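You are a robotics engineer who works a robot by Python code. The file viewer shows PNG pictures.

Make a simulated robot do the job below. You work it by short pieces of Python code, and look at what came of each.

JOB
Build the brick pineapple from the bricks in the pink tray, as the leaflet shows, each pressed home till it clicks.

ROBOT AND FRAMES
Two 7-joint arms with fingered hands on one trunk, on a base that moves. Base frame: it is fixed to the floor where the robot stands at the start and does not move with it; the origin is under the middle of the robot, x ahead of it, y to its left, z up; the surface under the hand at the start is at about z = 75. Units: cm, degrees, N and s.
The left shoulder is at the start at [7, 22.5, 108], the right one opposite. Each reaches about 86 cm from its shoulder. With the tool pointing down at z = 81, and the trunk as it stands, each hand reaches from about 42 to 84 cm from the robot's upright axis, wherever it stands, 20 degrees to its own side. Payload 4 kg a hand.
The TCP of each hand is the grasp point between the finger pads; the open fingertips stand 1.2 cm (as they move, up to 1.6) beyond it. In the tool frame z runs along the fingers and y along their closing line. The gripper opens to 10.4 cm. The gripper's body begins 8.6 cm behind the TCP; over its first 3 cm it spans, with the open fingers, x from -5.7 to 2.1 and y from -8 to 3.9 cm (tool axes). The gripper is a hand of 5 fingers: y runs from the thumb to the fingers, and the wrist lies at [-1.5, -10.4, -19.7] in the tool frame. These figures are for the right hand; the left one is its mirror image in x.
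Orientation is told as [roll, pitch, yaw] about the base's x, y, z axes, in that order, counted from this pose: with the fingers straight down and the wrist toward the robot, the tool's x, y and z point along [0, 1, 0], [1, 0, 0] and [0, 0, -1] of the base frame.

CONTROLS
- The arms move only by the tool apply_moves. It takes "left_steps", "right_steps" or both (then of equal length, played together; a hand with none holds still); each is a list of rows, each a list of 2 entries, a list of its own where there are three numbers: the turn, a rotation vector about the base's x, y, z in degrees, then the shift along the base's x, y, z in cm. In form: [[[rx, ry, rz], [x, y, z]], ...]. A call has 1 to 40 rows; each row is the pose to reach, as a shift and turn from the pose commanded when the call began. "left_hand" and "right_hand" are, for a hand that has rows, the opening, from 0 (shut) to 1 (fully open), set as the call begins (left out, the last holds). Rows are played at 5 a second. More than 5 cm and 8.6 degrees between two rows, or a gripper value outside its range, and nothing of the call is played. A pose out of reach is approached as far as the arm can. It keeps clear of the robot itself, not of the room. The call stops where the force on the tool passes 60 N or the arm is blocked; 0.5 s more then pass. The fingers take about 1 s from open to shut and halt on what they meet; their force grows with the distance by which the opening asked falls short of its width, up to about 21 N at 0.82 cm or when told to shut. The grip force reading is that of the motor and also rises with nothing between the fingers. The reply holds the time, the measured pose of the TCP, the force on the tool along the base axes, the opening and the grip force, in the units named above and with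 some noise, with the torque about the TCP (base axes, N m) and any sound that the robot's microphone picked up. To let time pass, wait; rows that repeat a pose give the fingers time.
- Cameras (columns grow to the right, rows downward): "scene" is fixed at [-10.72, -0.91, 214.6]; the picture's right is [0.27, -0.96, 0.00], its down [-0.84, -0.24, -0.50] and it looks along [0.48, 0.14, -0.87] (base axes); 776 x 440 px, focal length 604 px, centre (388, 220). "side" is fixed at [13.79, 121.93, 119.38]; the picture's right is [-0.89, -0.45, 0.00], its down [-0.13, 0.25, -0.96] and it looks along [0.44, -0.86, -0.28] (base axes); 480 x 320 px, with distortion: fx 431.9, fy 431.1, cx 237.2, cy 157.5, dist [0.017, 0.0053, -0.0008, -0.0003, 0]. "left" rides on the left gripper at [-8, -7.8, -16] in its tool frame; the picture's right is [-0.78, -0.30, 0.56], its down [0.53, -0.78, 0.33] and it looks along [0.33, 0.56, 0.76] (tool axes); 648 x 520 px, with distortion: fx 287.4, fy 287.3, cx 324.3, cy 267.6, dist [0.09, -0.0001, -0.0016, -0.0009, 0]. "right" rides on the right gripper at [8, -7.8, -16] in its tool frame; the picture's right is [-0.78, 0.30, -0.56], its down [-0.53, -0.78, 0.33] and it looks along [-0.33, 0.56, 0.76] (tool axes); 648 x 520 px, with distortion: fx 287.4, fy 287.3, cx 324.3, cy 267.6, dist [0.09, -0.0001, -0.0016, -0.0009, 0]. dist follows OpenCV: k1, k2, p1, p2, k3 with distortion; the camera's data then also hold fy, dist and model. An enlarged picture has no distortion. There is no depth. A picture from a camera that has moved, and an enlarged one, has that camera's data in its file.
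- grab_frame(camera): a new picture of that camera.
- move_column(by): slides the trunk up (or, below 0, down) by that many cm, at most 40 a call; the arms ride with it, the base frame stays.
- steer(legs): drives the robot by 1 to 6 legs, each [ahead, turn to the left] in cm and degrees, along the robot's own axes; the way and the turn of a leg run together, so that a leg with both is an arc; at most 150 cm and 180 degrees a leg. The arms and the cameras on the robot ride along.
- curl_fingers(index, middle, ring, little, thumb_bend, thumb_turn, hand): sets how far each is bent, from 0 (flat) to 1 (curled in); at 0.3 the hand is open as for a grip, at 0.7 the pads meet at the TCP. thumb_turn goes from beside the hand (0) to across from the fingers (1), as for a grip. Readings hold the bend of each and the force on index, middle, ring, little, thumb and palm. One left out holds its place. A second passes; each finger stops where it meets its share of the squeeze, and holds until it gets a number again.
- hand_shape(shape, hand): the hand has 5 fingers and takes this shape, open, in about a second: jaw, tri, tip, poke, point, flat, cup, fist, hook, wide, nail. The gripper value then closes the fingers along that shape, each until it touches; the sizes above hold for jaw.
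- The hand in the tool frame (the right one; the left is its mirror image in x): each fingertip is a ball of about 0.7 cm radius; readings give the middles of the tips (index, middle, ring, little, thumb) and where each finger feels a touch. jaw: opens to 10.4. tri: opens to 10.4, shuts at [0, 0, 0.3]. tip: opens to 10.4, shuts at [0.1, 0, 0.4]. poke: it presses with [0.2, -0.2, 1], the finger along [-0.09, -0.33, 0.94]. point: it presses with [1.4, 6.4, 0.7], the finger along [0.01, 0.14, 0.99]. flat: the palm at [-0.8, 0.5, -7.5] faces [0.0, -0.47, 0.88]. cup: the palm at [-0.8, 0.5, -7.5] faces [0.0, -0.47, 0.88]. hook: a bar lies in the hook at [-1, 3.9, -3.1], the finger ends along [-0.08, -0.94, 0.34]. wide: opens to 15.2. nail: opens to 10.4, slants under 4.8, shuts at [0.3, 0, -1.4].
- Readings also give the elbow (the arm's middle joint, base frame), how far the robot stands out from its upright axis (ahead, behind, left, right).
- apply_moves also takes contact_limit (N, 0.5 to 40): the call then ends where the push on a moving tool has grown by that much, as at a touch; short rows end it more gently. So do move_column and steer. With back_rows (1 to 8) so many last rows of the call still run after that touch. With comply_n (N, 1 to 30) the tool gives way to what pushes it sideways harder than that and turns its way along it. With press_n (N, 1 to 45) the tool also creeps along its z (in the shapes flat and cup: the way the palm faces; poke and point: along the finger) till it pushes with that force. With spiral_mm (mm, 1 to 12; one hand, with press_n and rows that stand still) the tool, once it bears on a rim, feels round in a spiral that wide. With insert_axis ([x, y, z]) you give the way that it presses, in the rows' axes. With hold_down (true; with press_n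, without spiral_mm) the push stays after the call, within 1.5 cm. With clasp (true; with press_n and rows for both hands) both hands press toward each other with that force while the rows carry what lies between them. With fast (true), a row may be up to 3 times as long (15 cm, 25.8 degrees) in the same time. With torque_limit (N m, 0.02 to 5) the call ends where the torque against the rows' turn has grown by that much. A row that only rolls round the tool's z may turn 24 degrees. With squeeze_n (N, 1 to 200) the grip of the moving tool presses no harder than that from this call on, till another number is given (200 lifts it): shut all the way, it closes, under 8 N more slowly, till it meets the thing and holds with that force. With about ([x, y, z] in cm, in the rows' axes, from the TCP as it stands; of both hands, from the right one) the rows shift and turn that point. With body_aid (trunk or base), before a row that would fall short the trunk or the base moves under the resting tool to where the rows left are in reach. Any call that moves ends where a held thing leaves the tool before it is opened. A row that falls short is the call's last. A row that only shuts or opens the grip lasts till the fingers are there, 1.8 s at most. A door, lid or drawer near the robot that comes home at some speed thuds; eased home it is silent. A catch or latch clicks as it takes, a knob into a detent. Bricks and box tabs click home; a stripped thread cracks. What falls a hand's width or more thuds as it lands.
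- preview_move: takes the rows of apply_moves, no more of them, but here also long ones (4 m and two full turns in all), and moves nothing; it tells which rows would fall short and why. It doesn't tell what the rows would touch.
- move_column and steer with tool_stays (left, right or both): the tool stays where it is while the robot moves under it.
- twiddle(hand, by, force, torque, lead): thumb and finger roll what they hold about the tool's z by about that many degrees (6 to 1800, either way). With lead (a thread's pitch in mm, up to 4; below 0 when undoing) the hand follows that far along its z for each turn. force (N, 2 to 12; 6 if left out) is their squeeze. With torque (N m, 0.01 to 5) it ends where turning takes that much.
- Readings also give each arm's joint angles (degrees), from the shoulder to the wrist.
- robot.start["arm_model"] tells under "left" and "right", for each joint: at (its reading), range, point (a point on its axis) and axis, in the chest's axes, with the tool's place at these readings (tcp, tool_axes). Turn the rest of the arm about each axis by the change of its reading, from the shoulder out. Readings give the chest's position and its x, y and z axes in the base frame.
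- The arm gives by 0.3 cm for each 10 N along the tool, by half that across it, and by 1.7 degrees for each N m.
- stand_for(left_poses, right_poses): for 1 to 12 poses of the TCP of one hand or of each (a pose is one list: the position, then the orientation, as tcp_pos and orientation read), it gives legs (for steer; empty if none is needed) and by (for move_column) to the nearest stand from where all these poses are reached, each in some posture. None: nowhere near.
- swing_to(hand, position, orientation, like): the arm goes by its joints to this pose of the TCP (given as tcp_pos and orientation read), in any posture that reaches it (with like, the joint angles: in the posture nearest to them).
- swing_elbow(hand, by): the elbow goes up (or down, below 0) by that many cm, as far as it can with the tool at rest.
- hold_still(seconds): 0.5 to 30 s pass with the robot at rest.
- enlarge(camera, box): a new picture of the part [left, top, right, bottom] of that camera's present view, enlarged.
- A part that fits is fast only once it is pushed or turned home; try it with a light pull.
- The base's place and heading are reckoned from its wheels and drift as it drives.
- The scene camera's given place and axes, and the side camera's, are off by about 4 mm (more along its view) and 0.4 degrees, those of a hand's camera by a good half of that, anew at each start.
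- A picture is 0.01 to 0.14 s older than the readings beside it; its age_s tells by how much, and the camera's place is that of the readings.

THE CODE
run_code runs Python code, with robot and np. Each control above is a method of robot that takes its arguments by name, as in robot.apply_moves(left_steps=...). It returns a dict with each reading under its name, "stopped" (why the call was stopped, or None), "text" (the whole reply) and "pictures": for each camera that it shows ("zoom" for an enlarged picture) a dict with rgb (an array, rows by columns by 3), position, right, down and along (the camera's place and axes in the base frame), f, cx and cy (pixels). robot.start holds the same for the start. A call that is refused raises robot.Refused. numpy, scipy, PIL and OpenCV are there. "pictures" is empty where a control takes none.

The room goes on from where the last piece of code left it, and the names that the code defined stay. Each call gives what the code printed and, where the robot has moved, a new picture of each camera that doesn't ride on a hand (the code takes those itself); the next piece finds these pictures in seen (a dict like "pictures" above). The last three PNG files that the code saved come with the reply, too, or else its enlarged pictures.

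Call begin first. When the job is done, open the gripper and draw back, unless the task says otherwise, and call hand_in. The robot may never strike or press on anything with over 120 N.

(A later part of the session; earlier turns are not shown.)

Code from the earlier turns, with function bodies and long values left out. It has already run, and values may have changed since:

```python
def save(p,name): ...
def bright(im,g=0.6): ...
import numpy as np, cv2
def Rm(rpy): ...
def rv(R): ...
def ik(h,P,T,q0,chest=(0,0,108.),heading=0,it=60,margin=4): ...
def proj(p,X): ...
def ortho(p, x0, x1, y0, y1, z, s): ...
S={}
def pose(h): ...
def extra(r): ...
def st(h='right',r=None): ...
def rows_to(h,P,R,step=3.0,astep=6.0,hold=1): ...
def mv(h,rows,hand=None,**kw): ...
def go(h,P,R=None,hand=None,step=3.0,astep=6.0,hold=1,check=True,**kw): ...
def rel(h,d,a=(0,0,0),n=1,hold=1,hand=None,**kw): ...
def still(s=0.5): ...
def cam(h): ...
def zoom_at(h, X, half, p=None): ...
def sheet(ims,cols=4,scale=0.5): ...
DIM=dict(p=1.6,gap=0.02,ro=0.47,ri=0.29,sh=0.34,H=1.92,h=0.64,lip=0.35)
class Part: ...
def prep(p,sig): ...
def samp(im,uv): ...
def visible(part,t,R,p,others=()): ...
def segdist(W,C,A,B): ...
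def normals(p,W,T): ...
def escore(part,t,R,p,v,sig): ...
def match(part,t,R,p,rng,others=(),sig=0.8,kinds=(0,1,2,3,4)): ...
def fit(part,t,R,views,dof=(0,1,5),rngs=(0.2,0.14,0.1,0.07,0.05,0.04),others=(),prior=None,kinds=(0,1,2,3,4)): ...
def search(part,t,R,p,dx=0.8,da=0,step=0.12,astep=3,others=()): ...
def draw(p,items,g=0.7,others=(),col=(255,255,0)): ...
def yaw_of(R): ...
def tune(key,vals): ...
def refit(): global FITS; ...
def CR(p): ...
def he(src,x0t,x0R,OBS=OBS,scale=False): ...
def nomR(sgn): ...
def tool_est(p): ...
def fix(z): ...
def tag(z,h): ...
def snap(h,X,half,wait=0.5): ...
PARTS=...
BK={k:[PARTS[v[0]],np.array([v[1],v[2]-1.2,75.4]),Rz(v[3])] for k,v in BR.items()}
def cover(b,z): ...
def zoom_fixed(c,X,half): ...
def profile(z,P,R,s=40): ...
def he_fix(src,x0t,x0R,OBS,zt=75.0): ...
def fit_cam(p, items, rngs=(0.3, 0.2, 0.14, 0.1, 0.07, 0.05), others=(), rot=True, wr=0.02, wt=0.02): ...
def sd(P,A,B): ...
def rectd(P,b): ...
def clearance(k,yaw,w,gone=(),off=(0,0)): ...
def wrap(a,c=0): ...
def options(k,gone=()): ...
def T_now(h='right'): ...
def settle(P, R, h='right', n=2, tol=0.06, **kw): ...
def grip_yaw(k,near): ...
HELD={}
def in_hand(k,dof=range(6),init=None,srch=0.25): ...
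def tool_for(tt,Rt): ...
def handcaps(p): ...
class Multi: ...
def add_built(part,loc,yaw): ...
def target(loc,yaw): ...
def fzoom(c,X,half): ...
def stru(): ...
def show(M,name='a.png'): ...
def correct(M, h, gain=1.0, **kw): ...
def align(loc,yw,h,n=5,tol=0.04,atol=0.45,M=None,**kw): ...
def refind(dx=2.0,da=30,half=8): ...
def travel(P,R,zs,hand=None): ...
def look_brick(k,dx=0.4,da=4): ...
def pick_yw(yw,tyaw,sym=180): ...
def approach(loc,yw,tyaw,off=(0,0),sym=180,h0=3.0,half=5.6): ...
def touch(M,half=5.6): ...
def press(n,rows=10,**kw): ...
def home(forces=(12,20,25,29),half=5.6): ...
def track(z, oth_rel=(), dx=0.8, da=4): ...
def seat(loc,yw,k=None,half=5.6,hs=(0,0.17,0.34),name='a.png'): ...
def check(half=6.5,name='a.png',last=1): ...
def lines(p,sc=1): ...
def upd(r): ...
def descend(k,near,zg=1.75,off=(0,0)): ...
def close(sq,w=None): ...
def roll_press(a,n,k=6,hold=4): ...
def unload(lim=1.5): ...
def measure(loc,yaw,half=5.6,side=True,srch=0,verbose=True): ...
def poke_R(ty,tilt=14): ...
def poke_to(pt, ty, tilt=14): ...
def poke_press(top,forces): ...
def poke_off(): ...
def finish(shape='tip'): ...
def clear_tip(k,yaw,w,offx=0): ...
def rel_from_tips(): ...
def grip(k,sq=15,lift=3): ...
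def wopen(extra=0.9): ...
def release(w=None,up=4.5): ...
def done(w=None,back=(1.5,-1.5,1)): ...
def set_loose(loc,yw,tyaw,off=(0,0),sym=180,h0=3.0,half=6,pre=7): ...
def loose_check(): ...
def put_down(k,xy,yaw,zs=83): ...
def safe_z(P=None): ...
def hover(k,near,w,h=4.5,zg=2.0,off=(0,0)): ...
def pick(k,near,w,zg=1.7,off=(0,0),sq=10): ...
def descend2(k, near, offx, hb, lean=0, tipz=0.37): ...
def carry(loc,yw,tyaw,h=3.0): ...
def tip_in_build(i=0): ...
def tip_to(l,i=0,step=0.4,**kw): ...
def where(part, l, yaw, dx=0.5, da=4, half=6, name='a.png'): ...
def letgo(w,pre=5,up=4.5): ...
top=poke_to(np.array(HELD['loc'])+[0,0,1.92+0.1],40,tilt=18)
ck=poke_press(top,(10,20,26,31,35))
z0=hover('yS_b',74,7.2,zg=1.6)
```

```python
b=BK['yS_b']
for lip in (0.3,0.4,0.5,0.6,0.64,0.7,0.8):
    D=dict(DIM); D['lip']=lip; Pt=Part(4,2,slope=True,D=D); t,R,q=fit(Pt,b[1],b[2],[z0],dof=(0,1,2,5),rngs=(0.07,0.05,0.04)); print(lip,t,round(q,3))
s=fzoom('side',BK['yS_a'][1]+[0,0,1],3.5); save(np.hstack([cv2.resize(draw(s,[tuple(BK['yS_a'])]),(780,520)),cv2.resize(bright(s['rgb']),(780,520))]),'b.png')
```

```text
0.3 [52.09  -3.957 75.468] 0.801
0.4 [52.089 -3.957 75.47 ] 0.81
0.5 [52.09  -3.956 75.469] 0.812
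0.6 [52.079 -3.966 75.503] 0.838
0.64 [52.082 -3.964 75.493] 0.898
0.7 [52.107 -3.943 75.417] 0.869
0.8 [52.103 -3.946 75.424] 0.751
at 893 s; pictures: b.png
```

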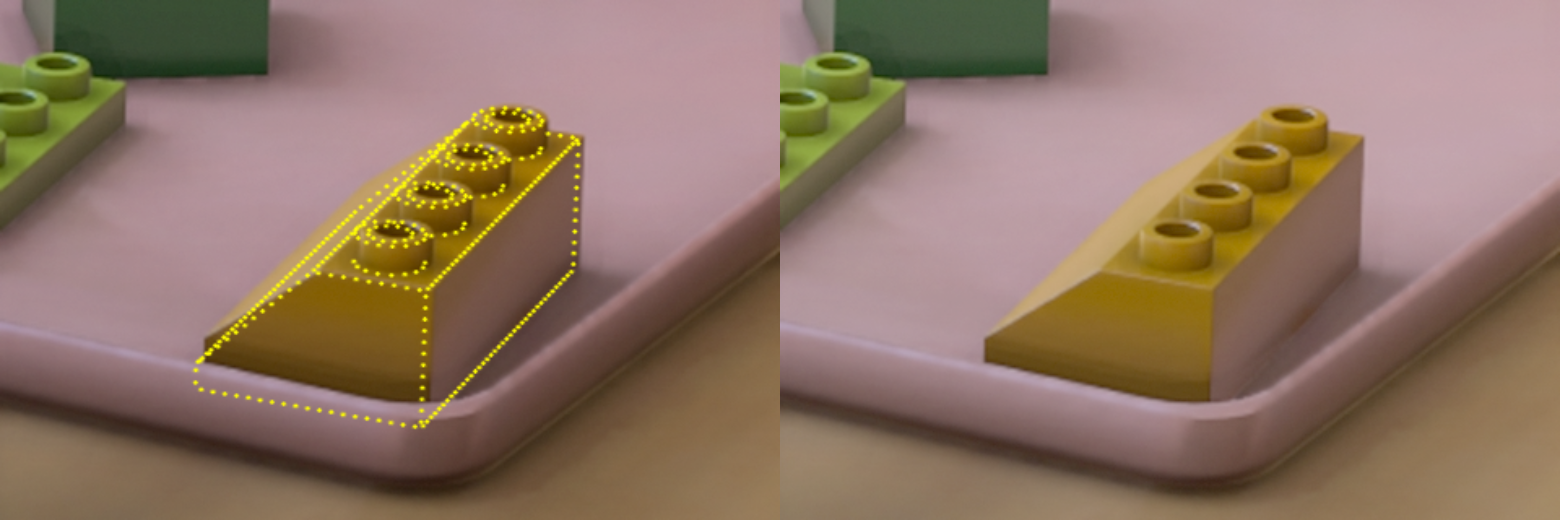

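```python
DIM['lip']=0.65; PARTS['S4']=Part(4,2,slope=True); PARTS['S2']=Part(2,2,slope=True)
for k in ('yS_a','yS_b'): BK[k][0]=PARTS['S4']
for k in ('gS_a','gS_b'): BK[k][0]=PARTS['S2']
z0=look_brick('yS_b'); descend('yS_b',74,1.5,(0.12,0)); z,it=grip('yS_b',sq=10); save(draw(z,[it]),'a.png')
```

```text
yS_b seen [52.141 -3.956 75.37 ] -106.13 q 0.83 moved [ 0.011 -0.025  0.   ]
  to go [-0.076 -0.158 -0.025] brick z 75.41 q 0.89 tool [-0.036 -0.023 -0.072]
  to go [-0.012 -0.034 -0.022] brick z 75.43 q 0.88 tool [-0.052 -0.021 -0.06 ]
expected [-0.116 -0.036  1.522]
  w 5.84 gf 10.4 [9.6, 0.0, 0.0, 0.0, 9.6, 0.0] [[0.02, 3.53, 0.38], [-0.89, -0.31, -5.68], [0.07, -3.76, 0.26]] [-0.07, 0.12, -0.12]
  w 5.84 gf 9.3 [9.5, 0.1, 0.0, 0.0, 9.6, 0.0] [[0.02, 3.53, 0.38], [-0.89, -0.31, -5.68], [0.07, -3.76, 0.26]] [-0.14, -0.3, -0.05]
r pos [51.98, -3.89, 79.77] ori [0.0, 0.0, 73.8] F [-0.2, -0.2, 0.6] w 5.8 ff [9.5, 0.0, 0.0, 0.0, 9.5, 0.0] stop: None []
in hand [-0.161 -0.151  1.493] world tilt/yaw [   0.967   -0.023 -105.866] q 0.9
at 904 s; pictures: scene, side, a.png
```

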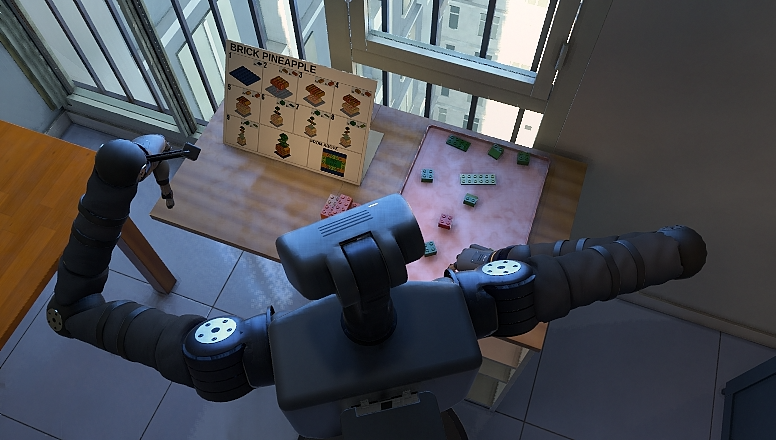

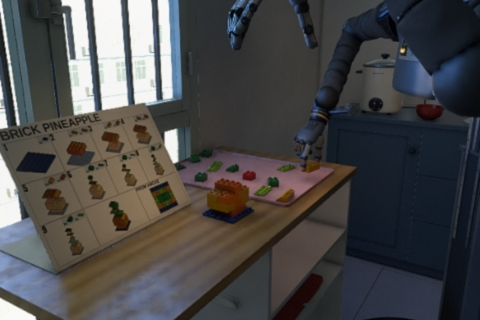

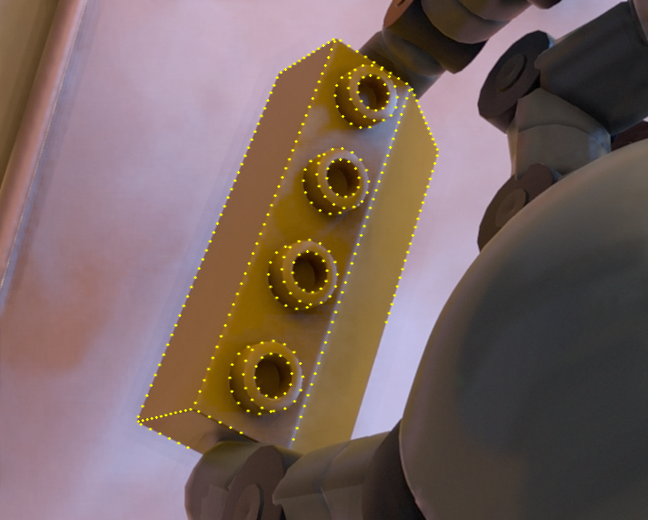

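```python
go('right',[54,-2,83],74); go('right',[63,8,84],50); upd(robot.move_column(by=-8,tool_stays='right')); print(S['chest position'])
M=set_loose((0,-3.2,6.40),180,-8,off=(0,-0.3),sym=360)
```

```text
[13.84, 7.18, 115.66]
tool [62.398 27.404 85.896] [ 0.909 -0.072 -7.787]
q [75.3, 17.8, -91.5, 101.9, 42.1, -104.5, 117.0] [61.68, -2.28, 107.73]
err [-0.032 -0.05   3.028] rot [-0.22  0.14 -0.32] | cam1 [-0.04 -0.05  3.02] | q 0.89 0.74 build q 0.79 0.55 moved [ 0.06 -0.   -0.02] rel [-0.14 -0.14  1.47]
err [-0.035  0.087  2.816] rot [ 0.32 -0.29  0.24] | cam1 [-0.02  0.07  2.78] | q 0.90 0.73 build q 0.78 0.54 moved [ 0.04 -0.02 -0.09] rel [-0.12 -0.15  1.46]
err [ 0.079 -0.339  0.794] rot [-0.09  0.15  0.19] | cam1 [ 0.06 -0.32  0.83] | q 0.89 0.71 build q 0.80 0.56 moved [-0.04  0.05  0.02] rel [-0.16 -0.11  1.53]
err [ 0.091 -0.106  0.684] rot [-0.66  0.16  1.12] | cam1 [ 0.07 -0.09  0.72] | q 0.90 0.77 build q 0.78 0.55 moved [-0.    0.04  0.02] rel [-0.24 -0.09  1.52]
err [-0.016  0.003  0.665] rot [-0.33 -0.29 -0.  ] | cam1 [-0.04  0.02  0.7 ] | q 0.89 0.74 build q 0.77 0.56 moved [ 0.02 -0.03 -0.03] rel [-0.2  -0.1   1.52]
stopped []
err [-0.005 -0.015  0.354] rot [-1.17 -0.29  0.14] | cam1 [-0.02 -0.    0.37] | q 0.92 0.79 build q 0.77 0.55 moved [-0.04  0.   -0.25] rel [-0.22 -0.11  1.5 ]
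[-0.27, -0.41, 1.22]
at 921 s; pictures: scene, side, a.png
```

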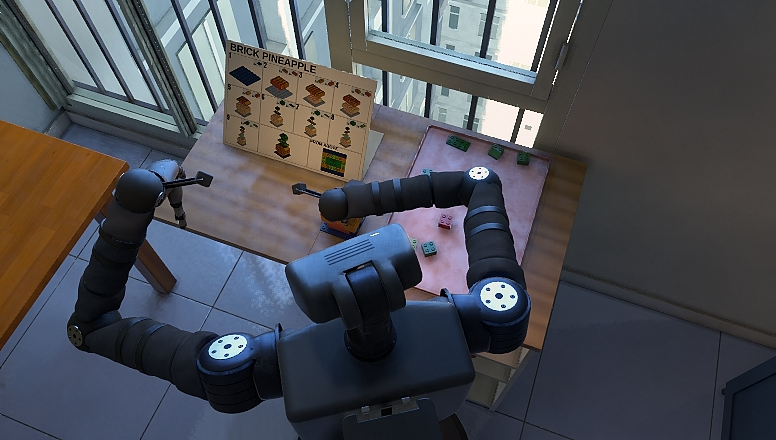

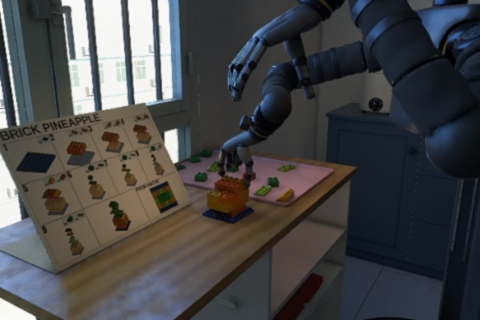

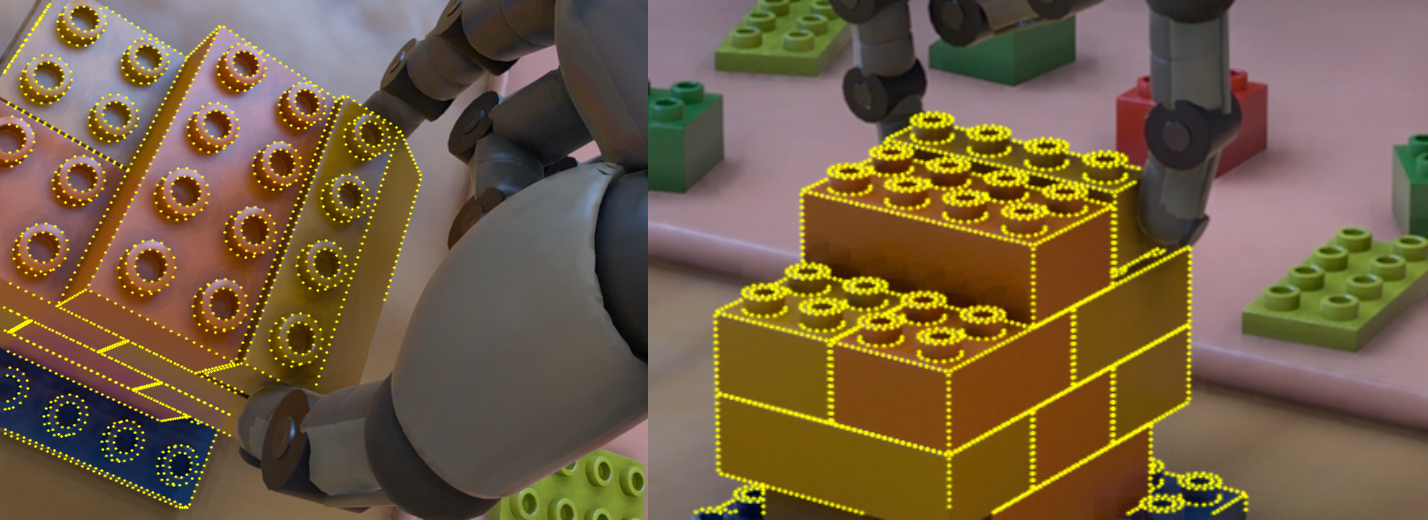

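```python
src='''
def press_in(forces,maxslip=0.45,maxtilt=3.5,half=6):
    z0=HELD['rel'][0][2]
    for n in forces:
        r=press(n,rows=8,squeeze_n=200,hand=0)
        M=measure(HELD['loc'],HELD['yw'],half=half); show(M)
        if 'click' in r['text']: return M,True
        if z0-HELD['rel'][0][2]>maxslip or np.abs(M['a'][:2]).max()>maxtilt: break
    print(S['right_finger forces'],S.get('right_touch')); return M,False
'''
open('lib29.py','w').write(src); exec(src)
M,ck=press_in((10,17,22,26))
```

```text
press 10 z [62.42, 27.81, 83.05] F [-0.6, -0.7, 9.8] [-0.44, -0.05, 7.93] w 5.45 []
err [ 0.002 -0.014  0.321] rot [-0.87 -0.34  0.16] | cam1 [-0.05  0.02  0.39] | q 0.89 0.80 build q 0.79 0.56 moved [ 0.03 -0.02 -0.27] rel [-0.2  -0.08  1.4 ]
press 17 z [62.44, 27.82, 83.04] F [-1.0, -0.7, 17.3] [-0.52, -0.51, 15.72] w 5.44 []
err [ 0.003 -0.018  0.286] rot [-1.4  -0.56  0.12] | cam1 [-0.03  0.    0.33] | q 0.89 0.76 build q 0.78 0.54 moved [0.02 0.07 0.  ] rel [-0.24 -0.09  1.34]
press 22 z [62.53, 27.83, 82.63] F [-0.6, -1.2, 19.9] [-0.46, -0.66, 19.47] w 5.37 []
err [-0.004 -0.013  0.049] rot [-1.74 -0.12  0.29] | cam1 [-0.01 -0.01  0.05] | q 0.90 0.75 build q 0.79 0.53 moved [ 0.05 -0.04 -0.07] rel [-0.3  -0.12  1.22]
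   >> (930.0, ['heard: click'])
press 26 z [62.55, 27.89, 81.24] F [-0.2, -0.3, 18.5] [-0.26, -0.68, 18.38] w 5.09 ['heard: click']
err [ 0.683 -0.629 -1.487] rot [-3.41 -2.51  2.67] | cam1 [ 0.72 -0.6  -1.51] | q 0.40 0.38 build q 0.72 0.53 moved [0.   0.04 0.01] rel [-0.86  0.56  1.22]
at 931 s; pictures: scene, side, a.png
```

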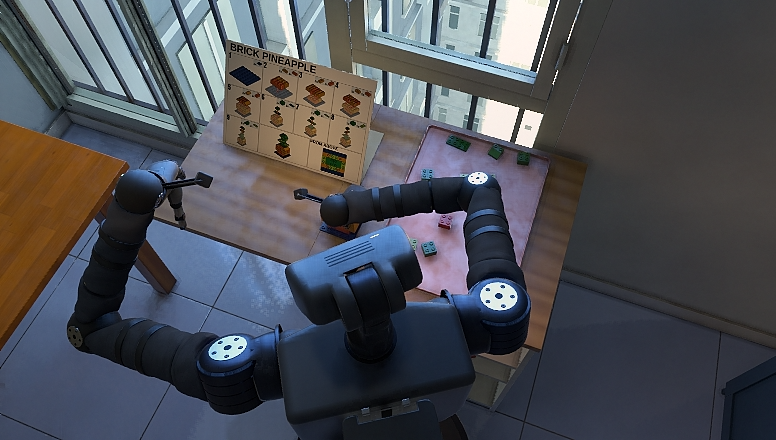

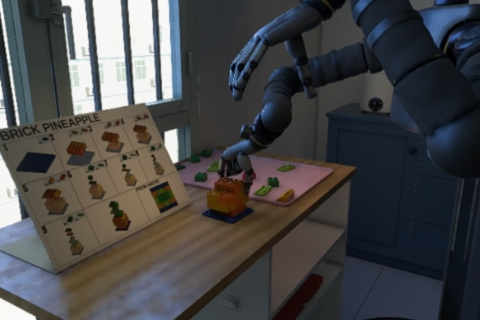

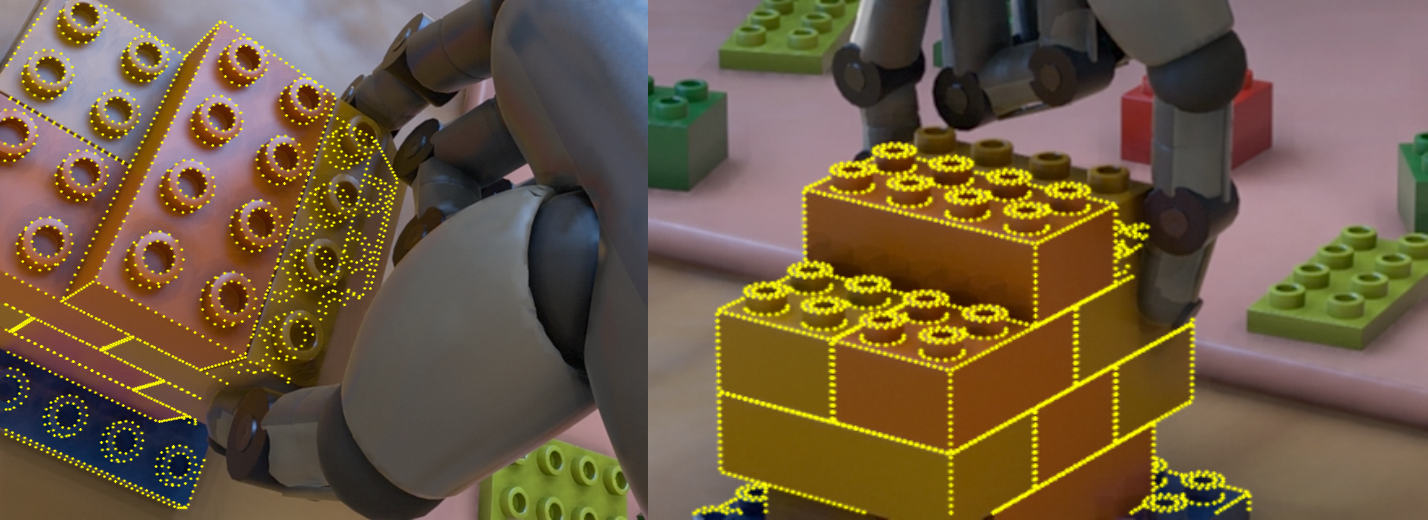

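```python
src='''
def release(w=None,up=4.5):
    w=w or wopen()
    for i in range(4):
        F=still(0.5)['right_mean force'][2]
        if F<4: break
        rel('right',[0,0,(F-2)*0.03],n=2,hold=1)
    print('unloaded',still(0.5)['right_mean force'],S['right_finger forces'])
    rel('right',[0,0,0.03],n=1,hold=4,hand=w/10.4); st()
    r=rel('right',[0,0,2.2],n=7,contact_limit=3)
    if r['stopped']: st(); raise RuntimeError('caught on the way up')
    rel('right',[0,0,up-2.2],n=3)
def done(w=None,back=(1.5,-1.5,1),up=4.5):
    release(w,up); add_built(BK[HELD['k']][0],HELD['loc'],HELD['yw']); HELD['loose']=()
    rel('right',back,n=2); return check(name='b.png')
'''
open('lib30.py','w').write(src); exec(src)
z,s=done(w=7.6,up=6)
```

```text
unloaded [0.2, -0.19, 4.35] [19.4, 0.0, 0.0, 0.0, 19.1, 0.0]
r pos [62.48, 27.74, 81.11] ori [1.2, -0.3, -8.4] F [-0.4, 0.7, -0.5] w 7.42 ff [0.0, 0.0, 0.1, 0.1, 0.0, 0.1] stop: None ["right joints allow a turn about the tool's z of: [70.0, -90.0]"]
build [62.782 30.8   75.   ] -8.05 moved [-0.042 -0.047  0.   ] 0.06 q 0.77
  part at [ 0.  -3.2  6.4] off [-0.007 -0.003 -0.002] [-0.059  0.07   0.104] q 0.73
at 942 s; pictures: scene, side, b.png
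```

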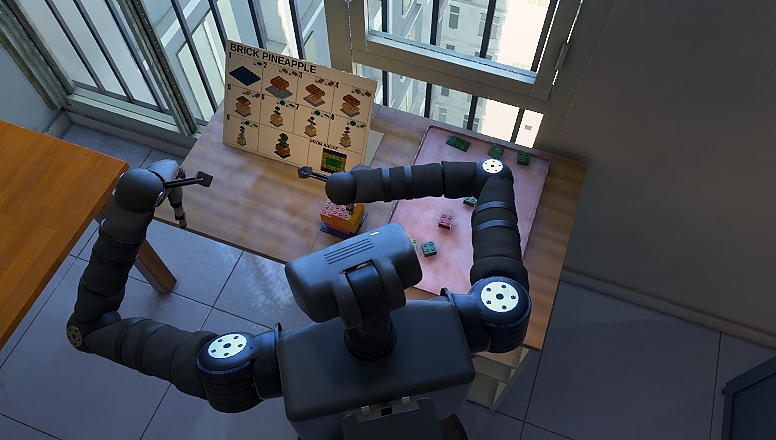

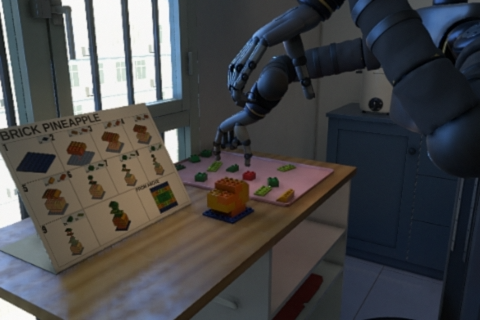

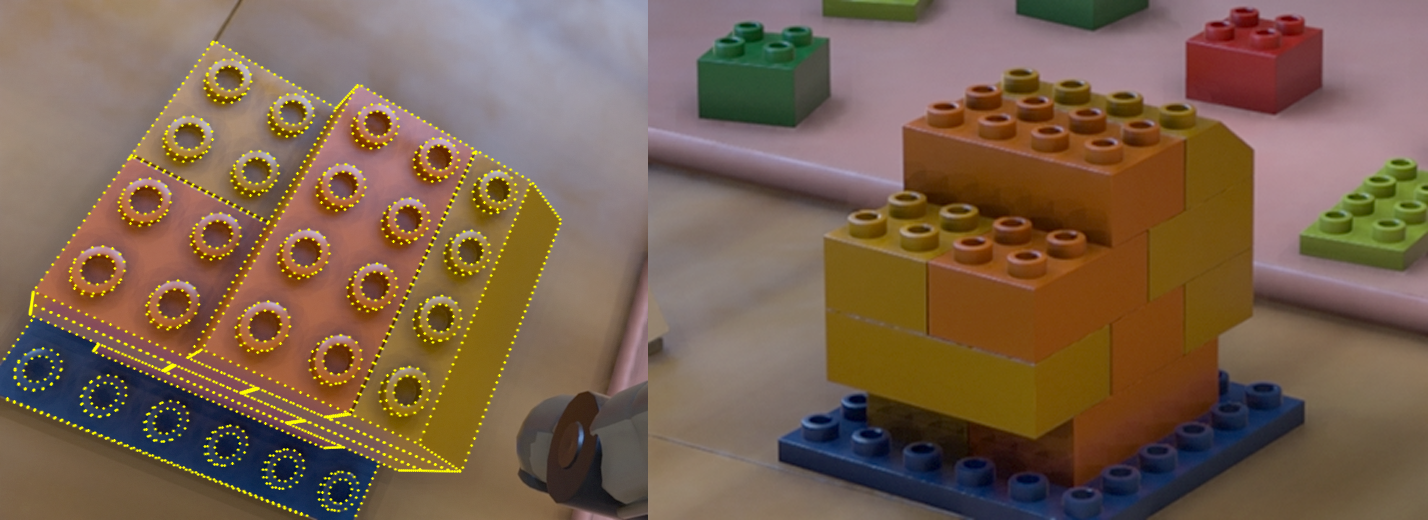

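```python
travel([56,16,90],60,90,hand=0.92); upd(robot.move_column(by=3,tool_stays='right'))
go('right',[53,15,83],91)
z0=look_brick('yS_a'); b=BK['yS_a']; save(draw(z0,[tuple(b)]),'b.png')
ft=np.array(S['right_fingertips'][0]); print(ft,S['right_joint angles'])
y=grip_yaw('yS_a',91); R=Rm([0,0,y]); ball=b[1]+R[:,1]*(3.175+0.7+0.35)+R[:,0]*0.35+[0,0,1.72]; P=ball-R@ft
go('right',P+[0,0,2],R); print(settle(P+[0,0,1.2],R)[0]-P)
r=rel('right',P-T_now()[0],n=6,hold=2,contact_limit=2); print(r['stopped'],T_now()[0]-P)
r=rel('right',-R[:,1]*2.6,n=13,hold=1,contact_limit=3); print(r['stopped'])
rel('right',R[:,1]*0.4,n=1); rel('right',[0,0,4.5],n=4)
b[1]=b[1]-R[:,1]*2.25; z0=look_brick('yS_a',dx=0.7,da=12); save(draw(z0,[tuple(b)]),'a.png')
```

```text
yS_a seen [52.85  16.076 75.37 ] -88.73 q 0.94 moved [0.03  0.099 0.   ]
[-0.02  5.27  0.42] [81.1, 55.7, -113.6, 126.8, 52.4, -33.7, 22.0]
[-0.021 -0.042  1.185]
None [0.143 0.059 0.139]
None
yS_a seen [52.977 13.665 75.37 ] -89.22 q 0.84 moved [ 0.076 -0.161  0.   ]
at 959 s; pictures: scene, side, b.png, a.png
```

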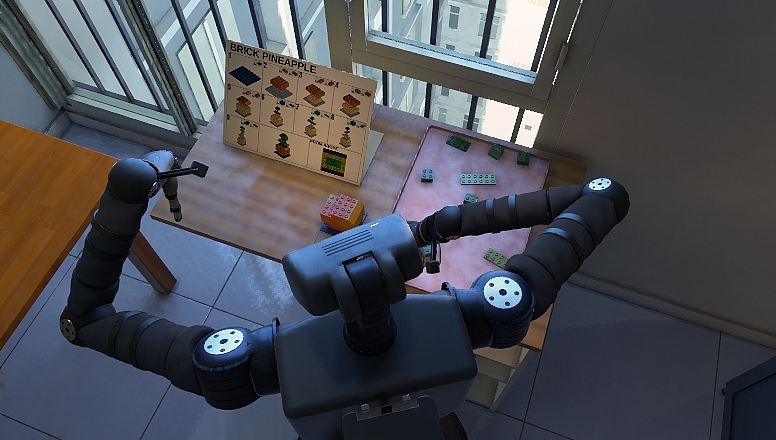

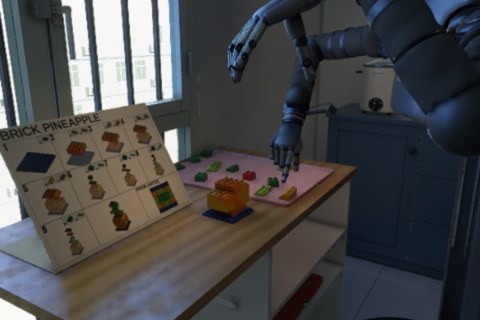

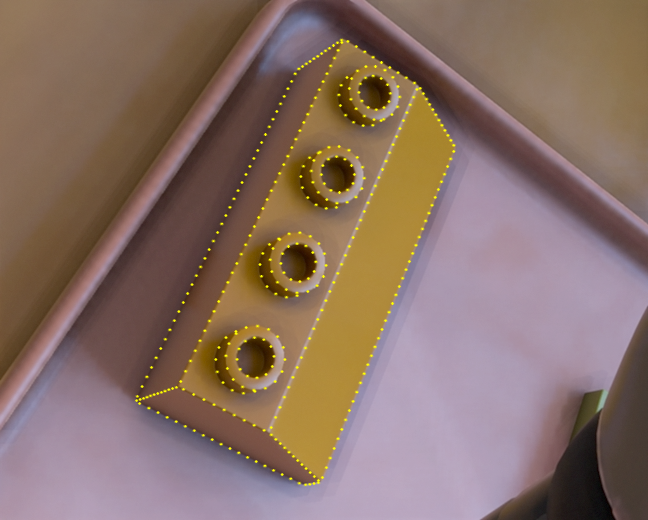

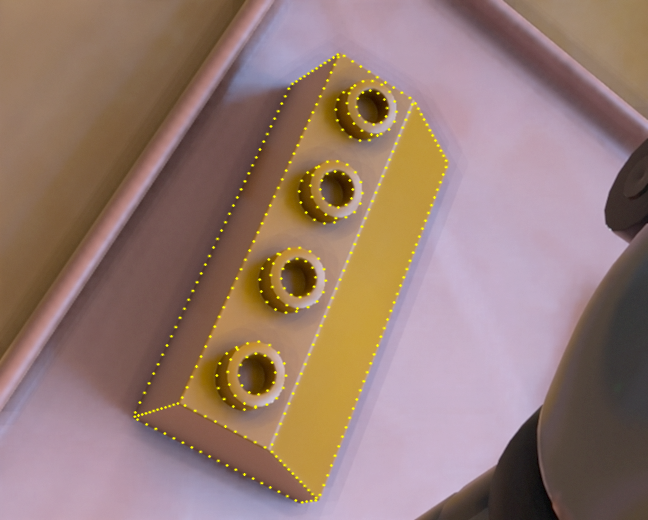

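```python
ch=tuple(S['chest position']); hd=S['robot x, y, heading'][2]
for P in [(72,-8,77),(72,-8,83)]:
    for y in (-60,-45,120,135):
        q,e=ik('right',np.array(P,float),Rm([0,0,y]),[70,70,-90,110,70,-70,40 if y<0 else -60],(ch[0],ch[1],114),hd); print(P,y,round(e,2),q.round())
pick('yS_a',91,7.2,zg=1.52,off=(0.12,0))
```

```text
(72, -8, 77) -60 0.0 [  59.   63.  -84.  110.   44. -102.  137.]
(72, -8, 77) -45 0.0 [ 52.  67. -78. 114.  36. -96. 124.]
(72, -8, 77) 120 0.0 [ 41.  70. -56.  80. 115. -75. -95.]
(72, -8, 77) 135 0.0 [  49.   66.  -62.   76.  114.  -85. -106.]
(72, -8, 83) -60 0.0 [  75.   66.  -93.  115.   52. -105.  137.]
(72, -8, 83) -45 0.0 [  67.   70.  -85.  119.   44. -100.  123.]
(72, -8, 83) 120 0.0 [ 50.  74. -60.  85. 118. -79. -90.]
(72, -8, 83) 135 0.0 [  57.   70.  -66.   81.  117.  -88. -102.]
q [77.8, 57.8, -113.7, 127.1, 47.6, -32.2, 23.0] elbow [59.6, -24.79, 114.16]
yS_a seen [52.888 13.632 75.37 ] -89.24 q 0.86 moved [-0.088 -0.033  0.   ]
  to go [0.061 0.121 0.119] brick z 75.43 q 0.93 tool [-0.012  0.165  0.018]
  to go [-0.019 -0.011  0.026] brick z 75.49 q 0.89 tool [0.029 0.187 0.055]
expected [-0.101 -0.006  1.494]
  w 5.98 gf 9.8 [8.4, 0.0, 0.0, 0.1, 8.3, 0.0] [[0.06, 3.82, 0.32], [-0.93, -0.32, -5.84], [-0.01, -3.69, 0.3]] [0.2, -0.27, 0.03]
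  w 5.98 gf 9.8 [8.4, 0.0, 0.1, 0.0, 8.4, 0.0] [[0.06, 3.82, 0.32], [-0.92, -0.17, -5.88], [-0.01, -3.69, 0.3]] [0.05, -0.37, 0.02]
r pos [52.8, 13.6, 79.97] ori [0.0, 0.2, 90.8] F [0.0, 0.3, 0.4] w 5.98 ff [8.4, 0.1, 0.0, 0.0, 8.4, 0.2] stop: None []
in hand [-0.117  0.028  1.471] world tilt/yaw [  0.576   0.048 -89.01 ] q 0.95
at 972 s; pictures: scene, side, a.png
```

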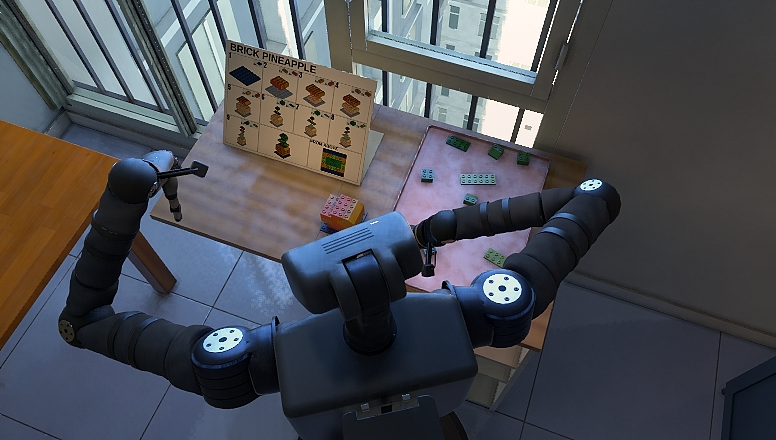

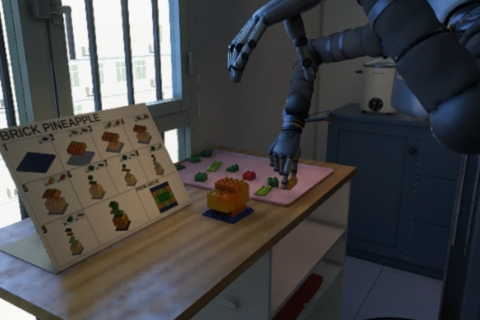

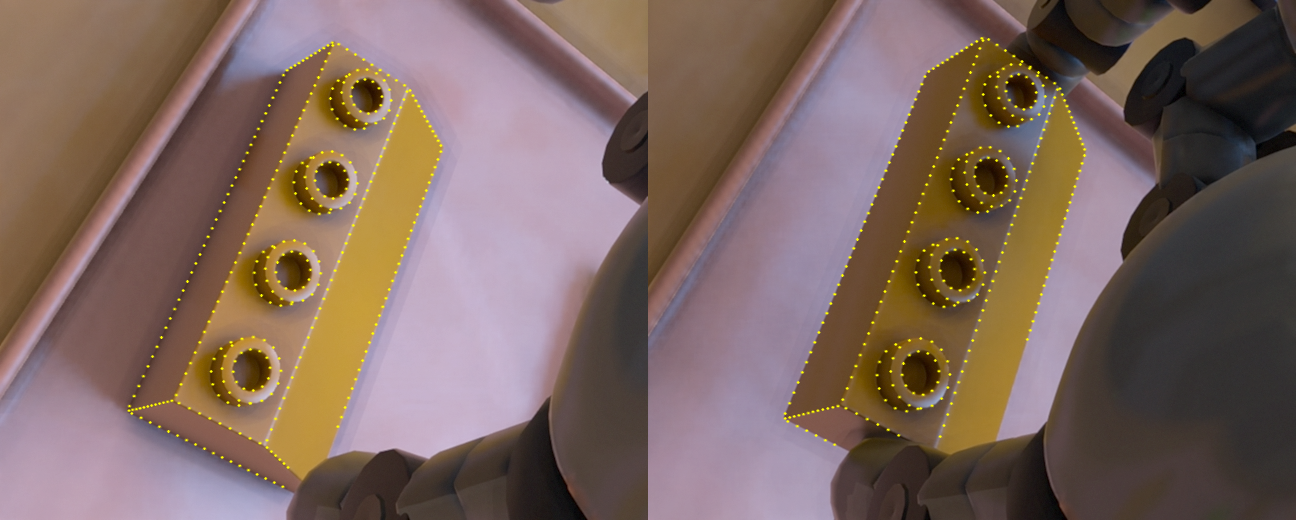

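```python
go('right',[54,12,83],85); go('right',[66,2,83],30); upd(robot.move_column(by=-5,tool_stays='right'))
z=put_down('yS_a',(72,-8),125); print(S['right_joint angles'])
go('right',[72,-8,84],30); go('right',[72,-8,84],90); go('right',[72,-8,83],125); print(S['right_joint angles'],S['right_elbow'])
pick('yS_a',125,7.2,zg=1.55,off=(-0.08,0))
```

```text
[72.07  -7.924 77.443] [  0.62    0.229 -55.255]
touch [72.09, -8.08, 76.85]
yS_a seen [72.098 -8.172 75.37 ] 123.85 q 0.75 moved [ 0.055 -0.037  0.   ]
[70.0, 67.3, -90.1, 115.2, 47.8, -101.4, 133.3]
[67.2, 73.9, -80.1, 83.6, 122.7, -78.8, -95.9] [53.87, -32.4, 109.96]
q [65.2, 73.7, -80.3, 82.7, 123.4, -76.4, -96.8] elbow [53.97, -32.34, 109.35]
yS_a seen [72.036 -8.081 75.37 ] 123.92 q 0.82 moved [-0.062  0.09   0.   ]
  to go [-0.116 -0.016  0.074] brick z 75.41 q 0.81 tool [ 0.209  0.14  -0.155]
  to go [-0.12 -0.01  0.07] brick z 75.4 q 0.81 tool [ 0.21   0.173 -0.156]
  to go [-0.008 -0.075 -0.022] brick z 75.43 q 0.85 tool [ 0.16   0.14  -0.145]
expected [ 0.124 -0.054  1.573]
  w 5.93 gf 10.1 [9.0, 0.0, 0.1, 0.0, 8.8, 0.0] [[-0.06, 3.58, 0.41], [-0.91, -0.31, -5.82], [-0.12, -3.76, 0.26]] [0.25, 0.36, -0.06]
  w 5.93 gf 10.2 [9.0, 0.1, 0.1, 0.0, 8.8, 0.1] [[-0.06, 3.58, 0.41], [-0.87, -0.15, -5.9], [-0.12, -3.76, 0.26]] [-0.01, -0.11, 0.34]
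r pos [72.22, -7.98, 79.94] ori [0.2, 0.2, 123.8] F [0.6, 0.2, -0.5] w 5.93 ff [8.8, 0.0, 0.0, 0.1, 8.7, 0.1] stop: None []
in hand [ 0.156 -0.034  1.582] world tilt/yaw [ -0.083  -0.143 123.379] q 0.87
at 1008 s; pictures: scene, side, a.png
```

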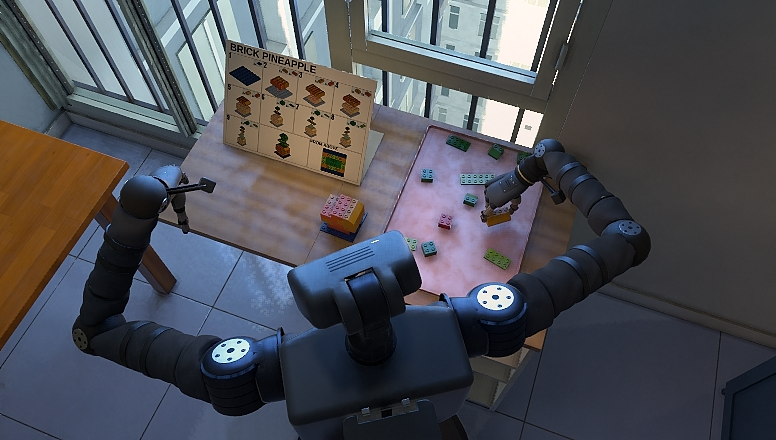

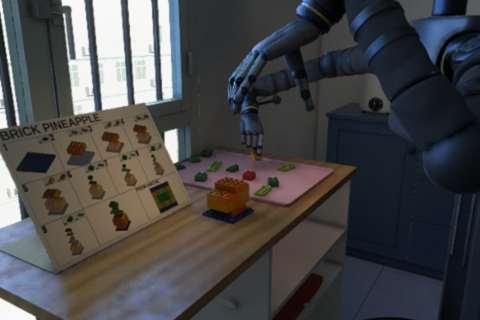

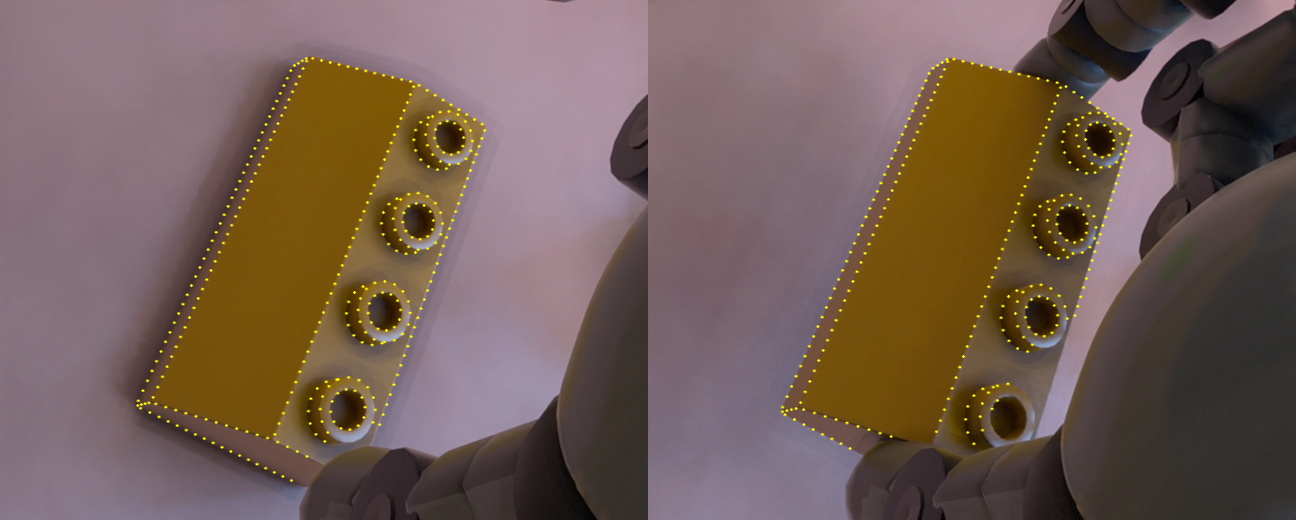

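```python
go('right',[72,-8,84],100); go('right',[70,4,86],30)
M=set_loose((0,3.2,6.40),0,-8,off=(0,0.3),sym=360)
```

```text
tool [63.292 34.099 85.981] [ 0.263  0.267 -7.629]
q [78.3, 7.2, -89.5, 86.7, 44.4, -102.6, 111.4] [60.17, 3.7, 107.12]
err [0.115 0.056 3.033] rot [0.87 0.13 0.66] | cam1 [0.17 0.01 2.92] | q 0.86 0.79 build q 0.76 0.50 moved [-0.07 -0.08  0.09] rel [ 0.14 -0.02  1.6 ]
err [-0.001  0.003  2.709] rot [0.16 0.39 0.16] | cam1 [ 0.05 -0.04  2.62] | q 0.87 0.75 build q 0.75 0.51 moved [ 0.04  0.02 -0.05] rel [ 0.13 -0.02  1.61]
err [-0.156  0.324  0.69 ] rot [-0.62 -0.25  0.08] | cam1 [-0.14  0.31  0.67] | q 0.81 0.75 build q 0.72 0.49 moved [-0.03  0.02 -0.03] rel [ 0.12 -0.02  1.62]
err [ 0.044 -0.053  0.634] rot [0.4  0.07 0.05] | cam1 [ 0.07 -0.07  0.58] | q 0.81 0.73 build q 0.72 0.49 moved [-0.02 -0.08 -0.06] rel [ 0.15 -0.03  1.6 ]
err [ 0.026 -0.046  0.646] rot [ 0.19  0.12 -0.01] | cam1 [ 0.07 -0.08  0.56] | q 0.86 0.71 build q 0.71 0.49 moved [-0.    0.02  0.04] rel [ 0.15 -0.04  1.59]
err [-0.021  0.093  0.713] rot [-0.46 -0.18  0.1 ] | cam1 [0.03 0.06 0.63] | q 0.82 0.76 build q 0.72 0.47 moved [ 0.03  0.05 -0.01] rel [ 0.14 -0.03  1.6 ]
err [0.005 0.056 0.697] rot [-0.1   0.05  0.11] | cam1 [0.05 0.03 0.62] | q 0.83 0.78 build q 0.70 0.48 moved [0.03 0.01 0.01] rel [ 0.14 -0.04  1.6 ]
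err [ 0.06  -0.046  0.65 ] rot [0.2  0.09 0.12] | cam1 [ 0.1  -0.07  0.58] | q 0.82 0.74 build q 0.73 0.50 moved [-0.08  0.03  0.01] rel [ 0.14 -0.03  1.59]
stopped []
err [0.012 0.009 0.347] rot [ 0.6  -0.12  0.07] | cam1 [ 0.06 -0.02  0.27] | q 0.81 0.75 build q 0.72 0.49 moved [-0.01 -0.06  0.05] rel [ 0.14 -0.02  1.59]
[0.19, 0.01, 1.02]
at 1029 s; pictures: scene, side, a.png
```

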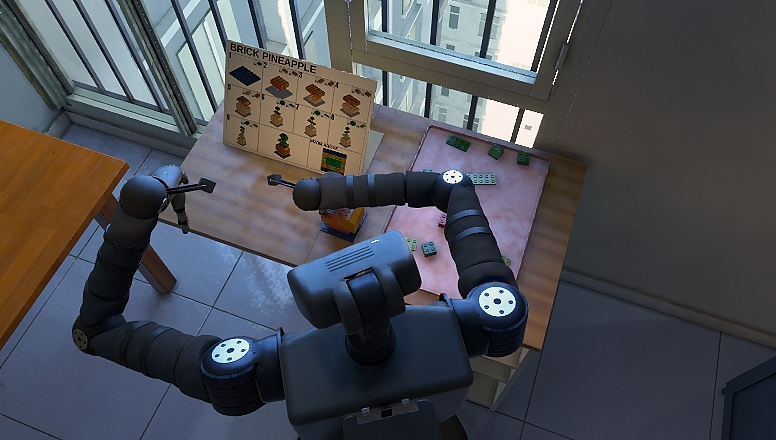

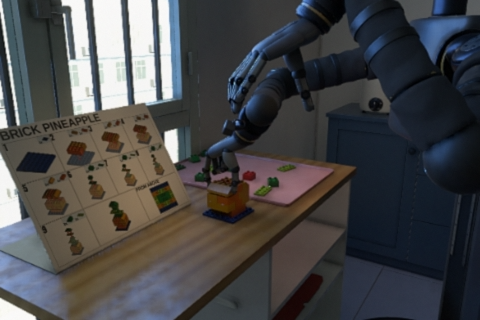

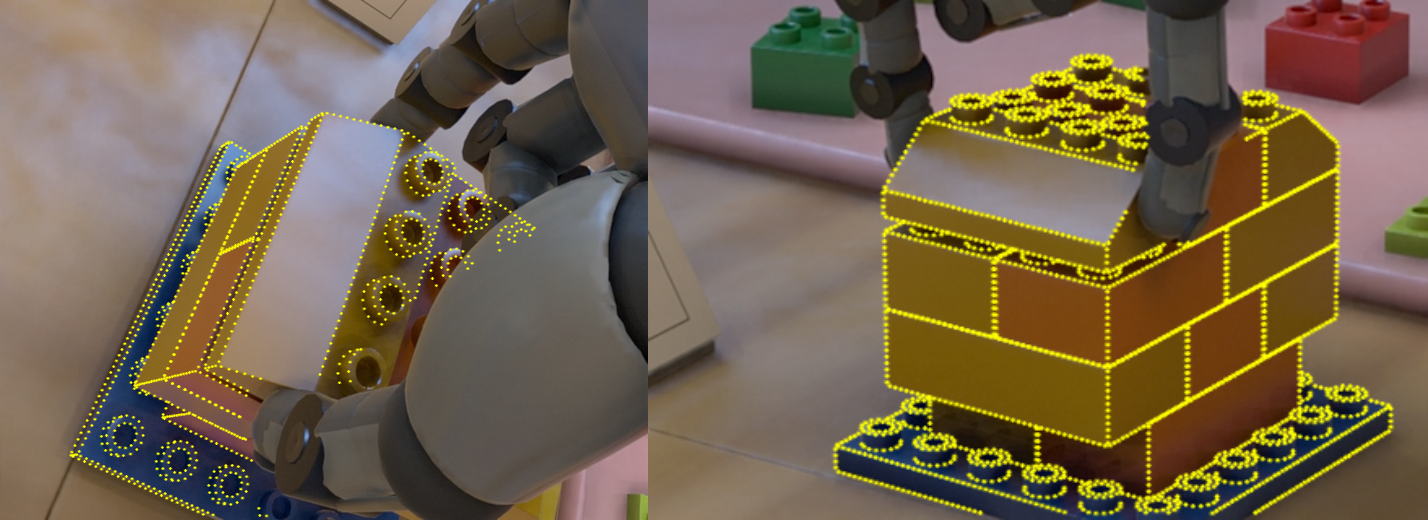

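```python
def press_in(forces,maxslip=0.6,maxtilt=3.5,half=6):
    z0=HELD['rel'][0][2]
    for n in forces:
        r=press(n,rows=8 if n<20 else 4,squeeze_n=200,hand=0)
        if 'click' in r['text']: return None,True
        M=measure(HELD['loc'],HELD['yw'],half=half); show(M)
        if z0-HELD['rel'][0][2]>maxslip or np.abs(M['a'][:2]).max()>maxtilt: break
    print(S['right_finger forces'],S.get('right_touch')); return M,False
M,ck=press_in((10,17,22,24,26))
if ck: z,s=done(w=7.6,up=6)
```

```text
press 10 z [63.07, 33.74, 83.05] F [-1.1, -2.0, 9.9] [-0.84, -1.06, 8.33] w 5.59 []
err [0.013 0.008 0.313] rot [ 0.55 -0.01  0.17] | cam1 [ 0.07 -0.02  0.22] | q 0.81 0.75 build q 0.72 0.52 moved [0.05 0.03 0.16] rel [ 0.19 -0.01  1.49]
press 17 z [63.07, 33.82, 82.96] F [-0.4, -1.0, 17.1] [-0.65, -1.2, 15.08] w 5.34 []
err [0.017 0.005 0.284] rot [ 0.67 -0.28  0.2 ] | cam1 [ 0.06 -0.01  0.22] | q 0.83 0.79 build q 0.71 0.51 moved [-0.05  0.02 -0.1 ] rel [ 0.12 -0.    1.39]
press 22 z [63.16, 33.84, 82.59] F [-0.9, -0.9, 21.1] [-0.24, -0.23, 17.83] w 5.34 []
err [ 0.074 -0.027 -0.079] rot [ 0.49 -1.04  0.39] | cam1 [ 0.08 -0.02 -0.09] | q 0.87 0.56 build q 0.63 0.54 moved [ 0.02  0.02 -0.02] rel [0.04 0.04 1.4 ]
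   >> (1036.6, ['heard: click'])
press 24 z [63.33, 33.89, 82.61] F [-1.4, -0.3, 22.1] [-0.78, -0.73, 21.2] w 5.3 ['heard: click']
unloaded [0.41, -0.31, 4.28] [21.2, 0.1, 0.0, 0.0, 21.2, 0.1]
r pos [63.2, 33.73, 82.54] ori [0.0, 0.1, -8.3] F [-0.1, 0.4, 0.5] w 7.45 ff [0.0, 0.0, 0.0, 0.0, 0.1, 0.0] stop: None ["right joints allow a turn about the tool's z of: [80.0, -190.0]"]
build [62.689 30.74  75.   ] -7.86 moved [ 0.014 -0.064  0.   ] 0.1 q 0.74
  part at [0.  3.2 6.4] off [ 0.008  0.005 -0.004] [ 0.336 -0.15   0.016] q 0.68
at 1049 s; pictures: scene, side, a.png, b.png
```

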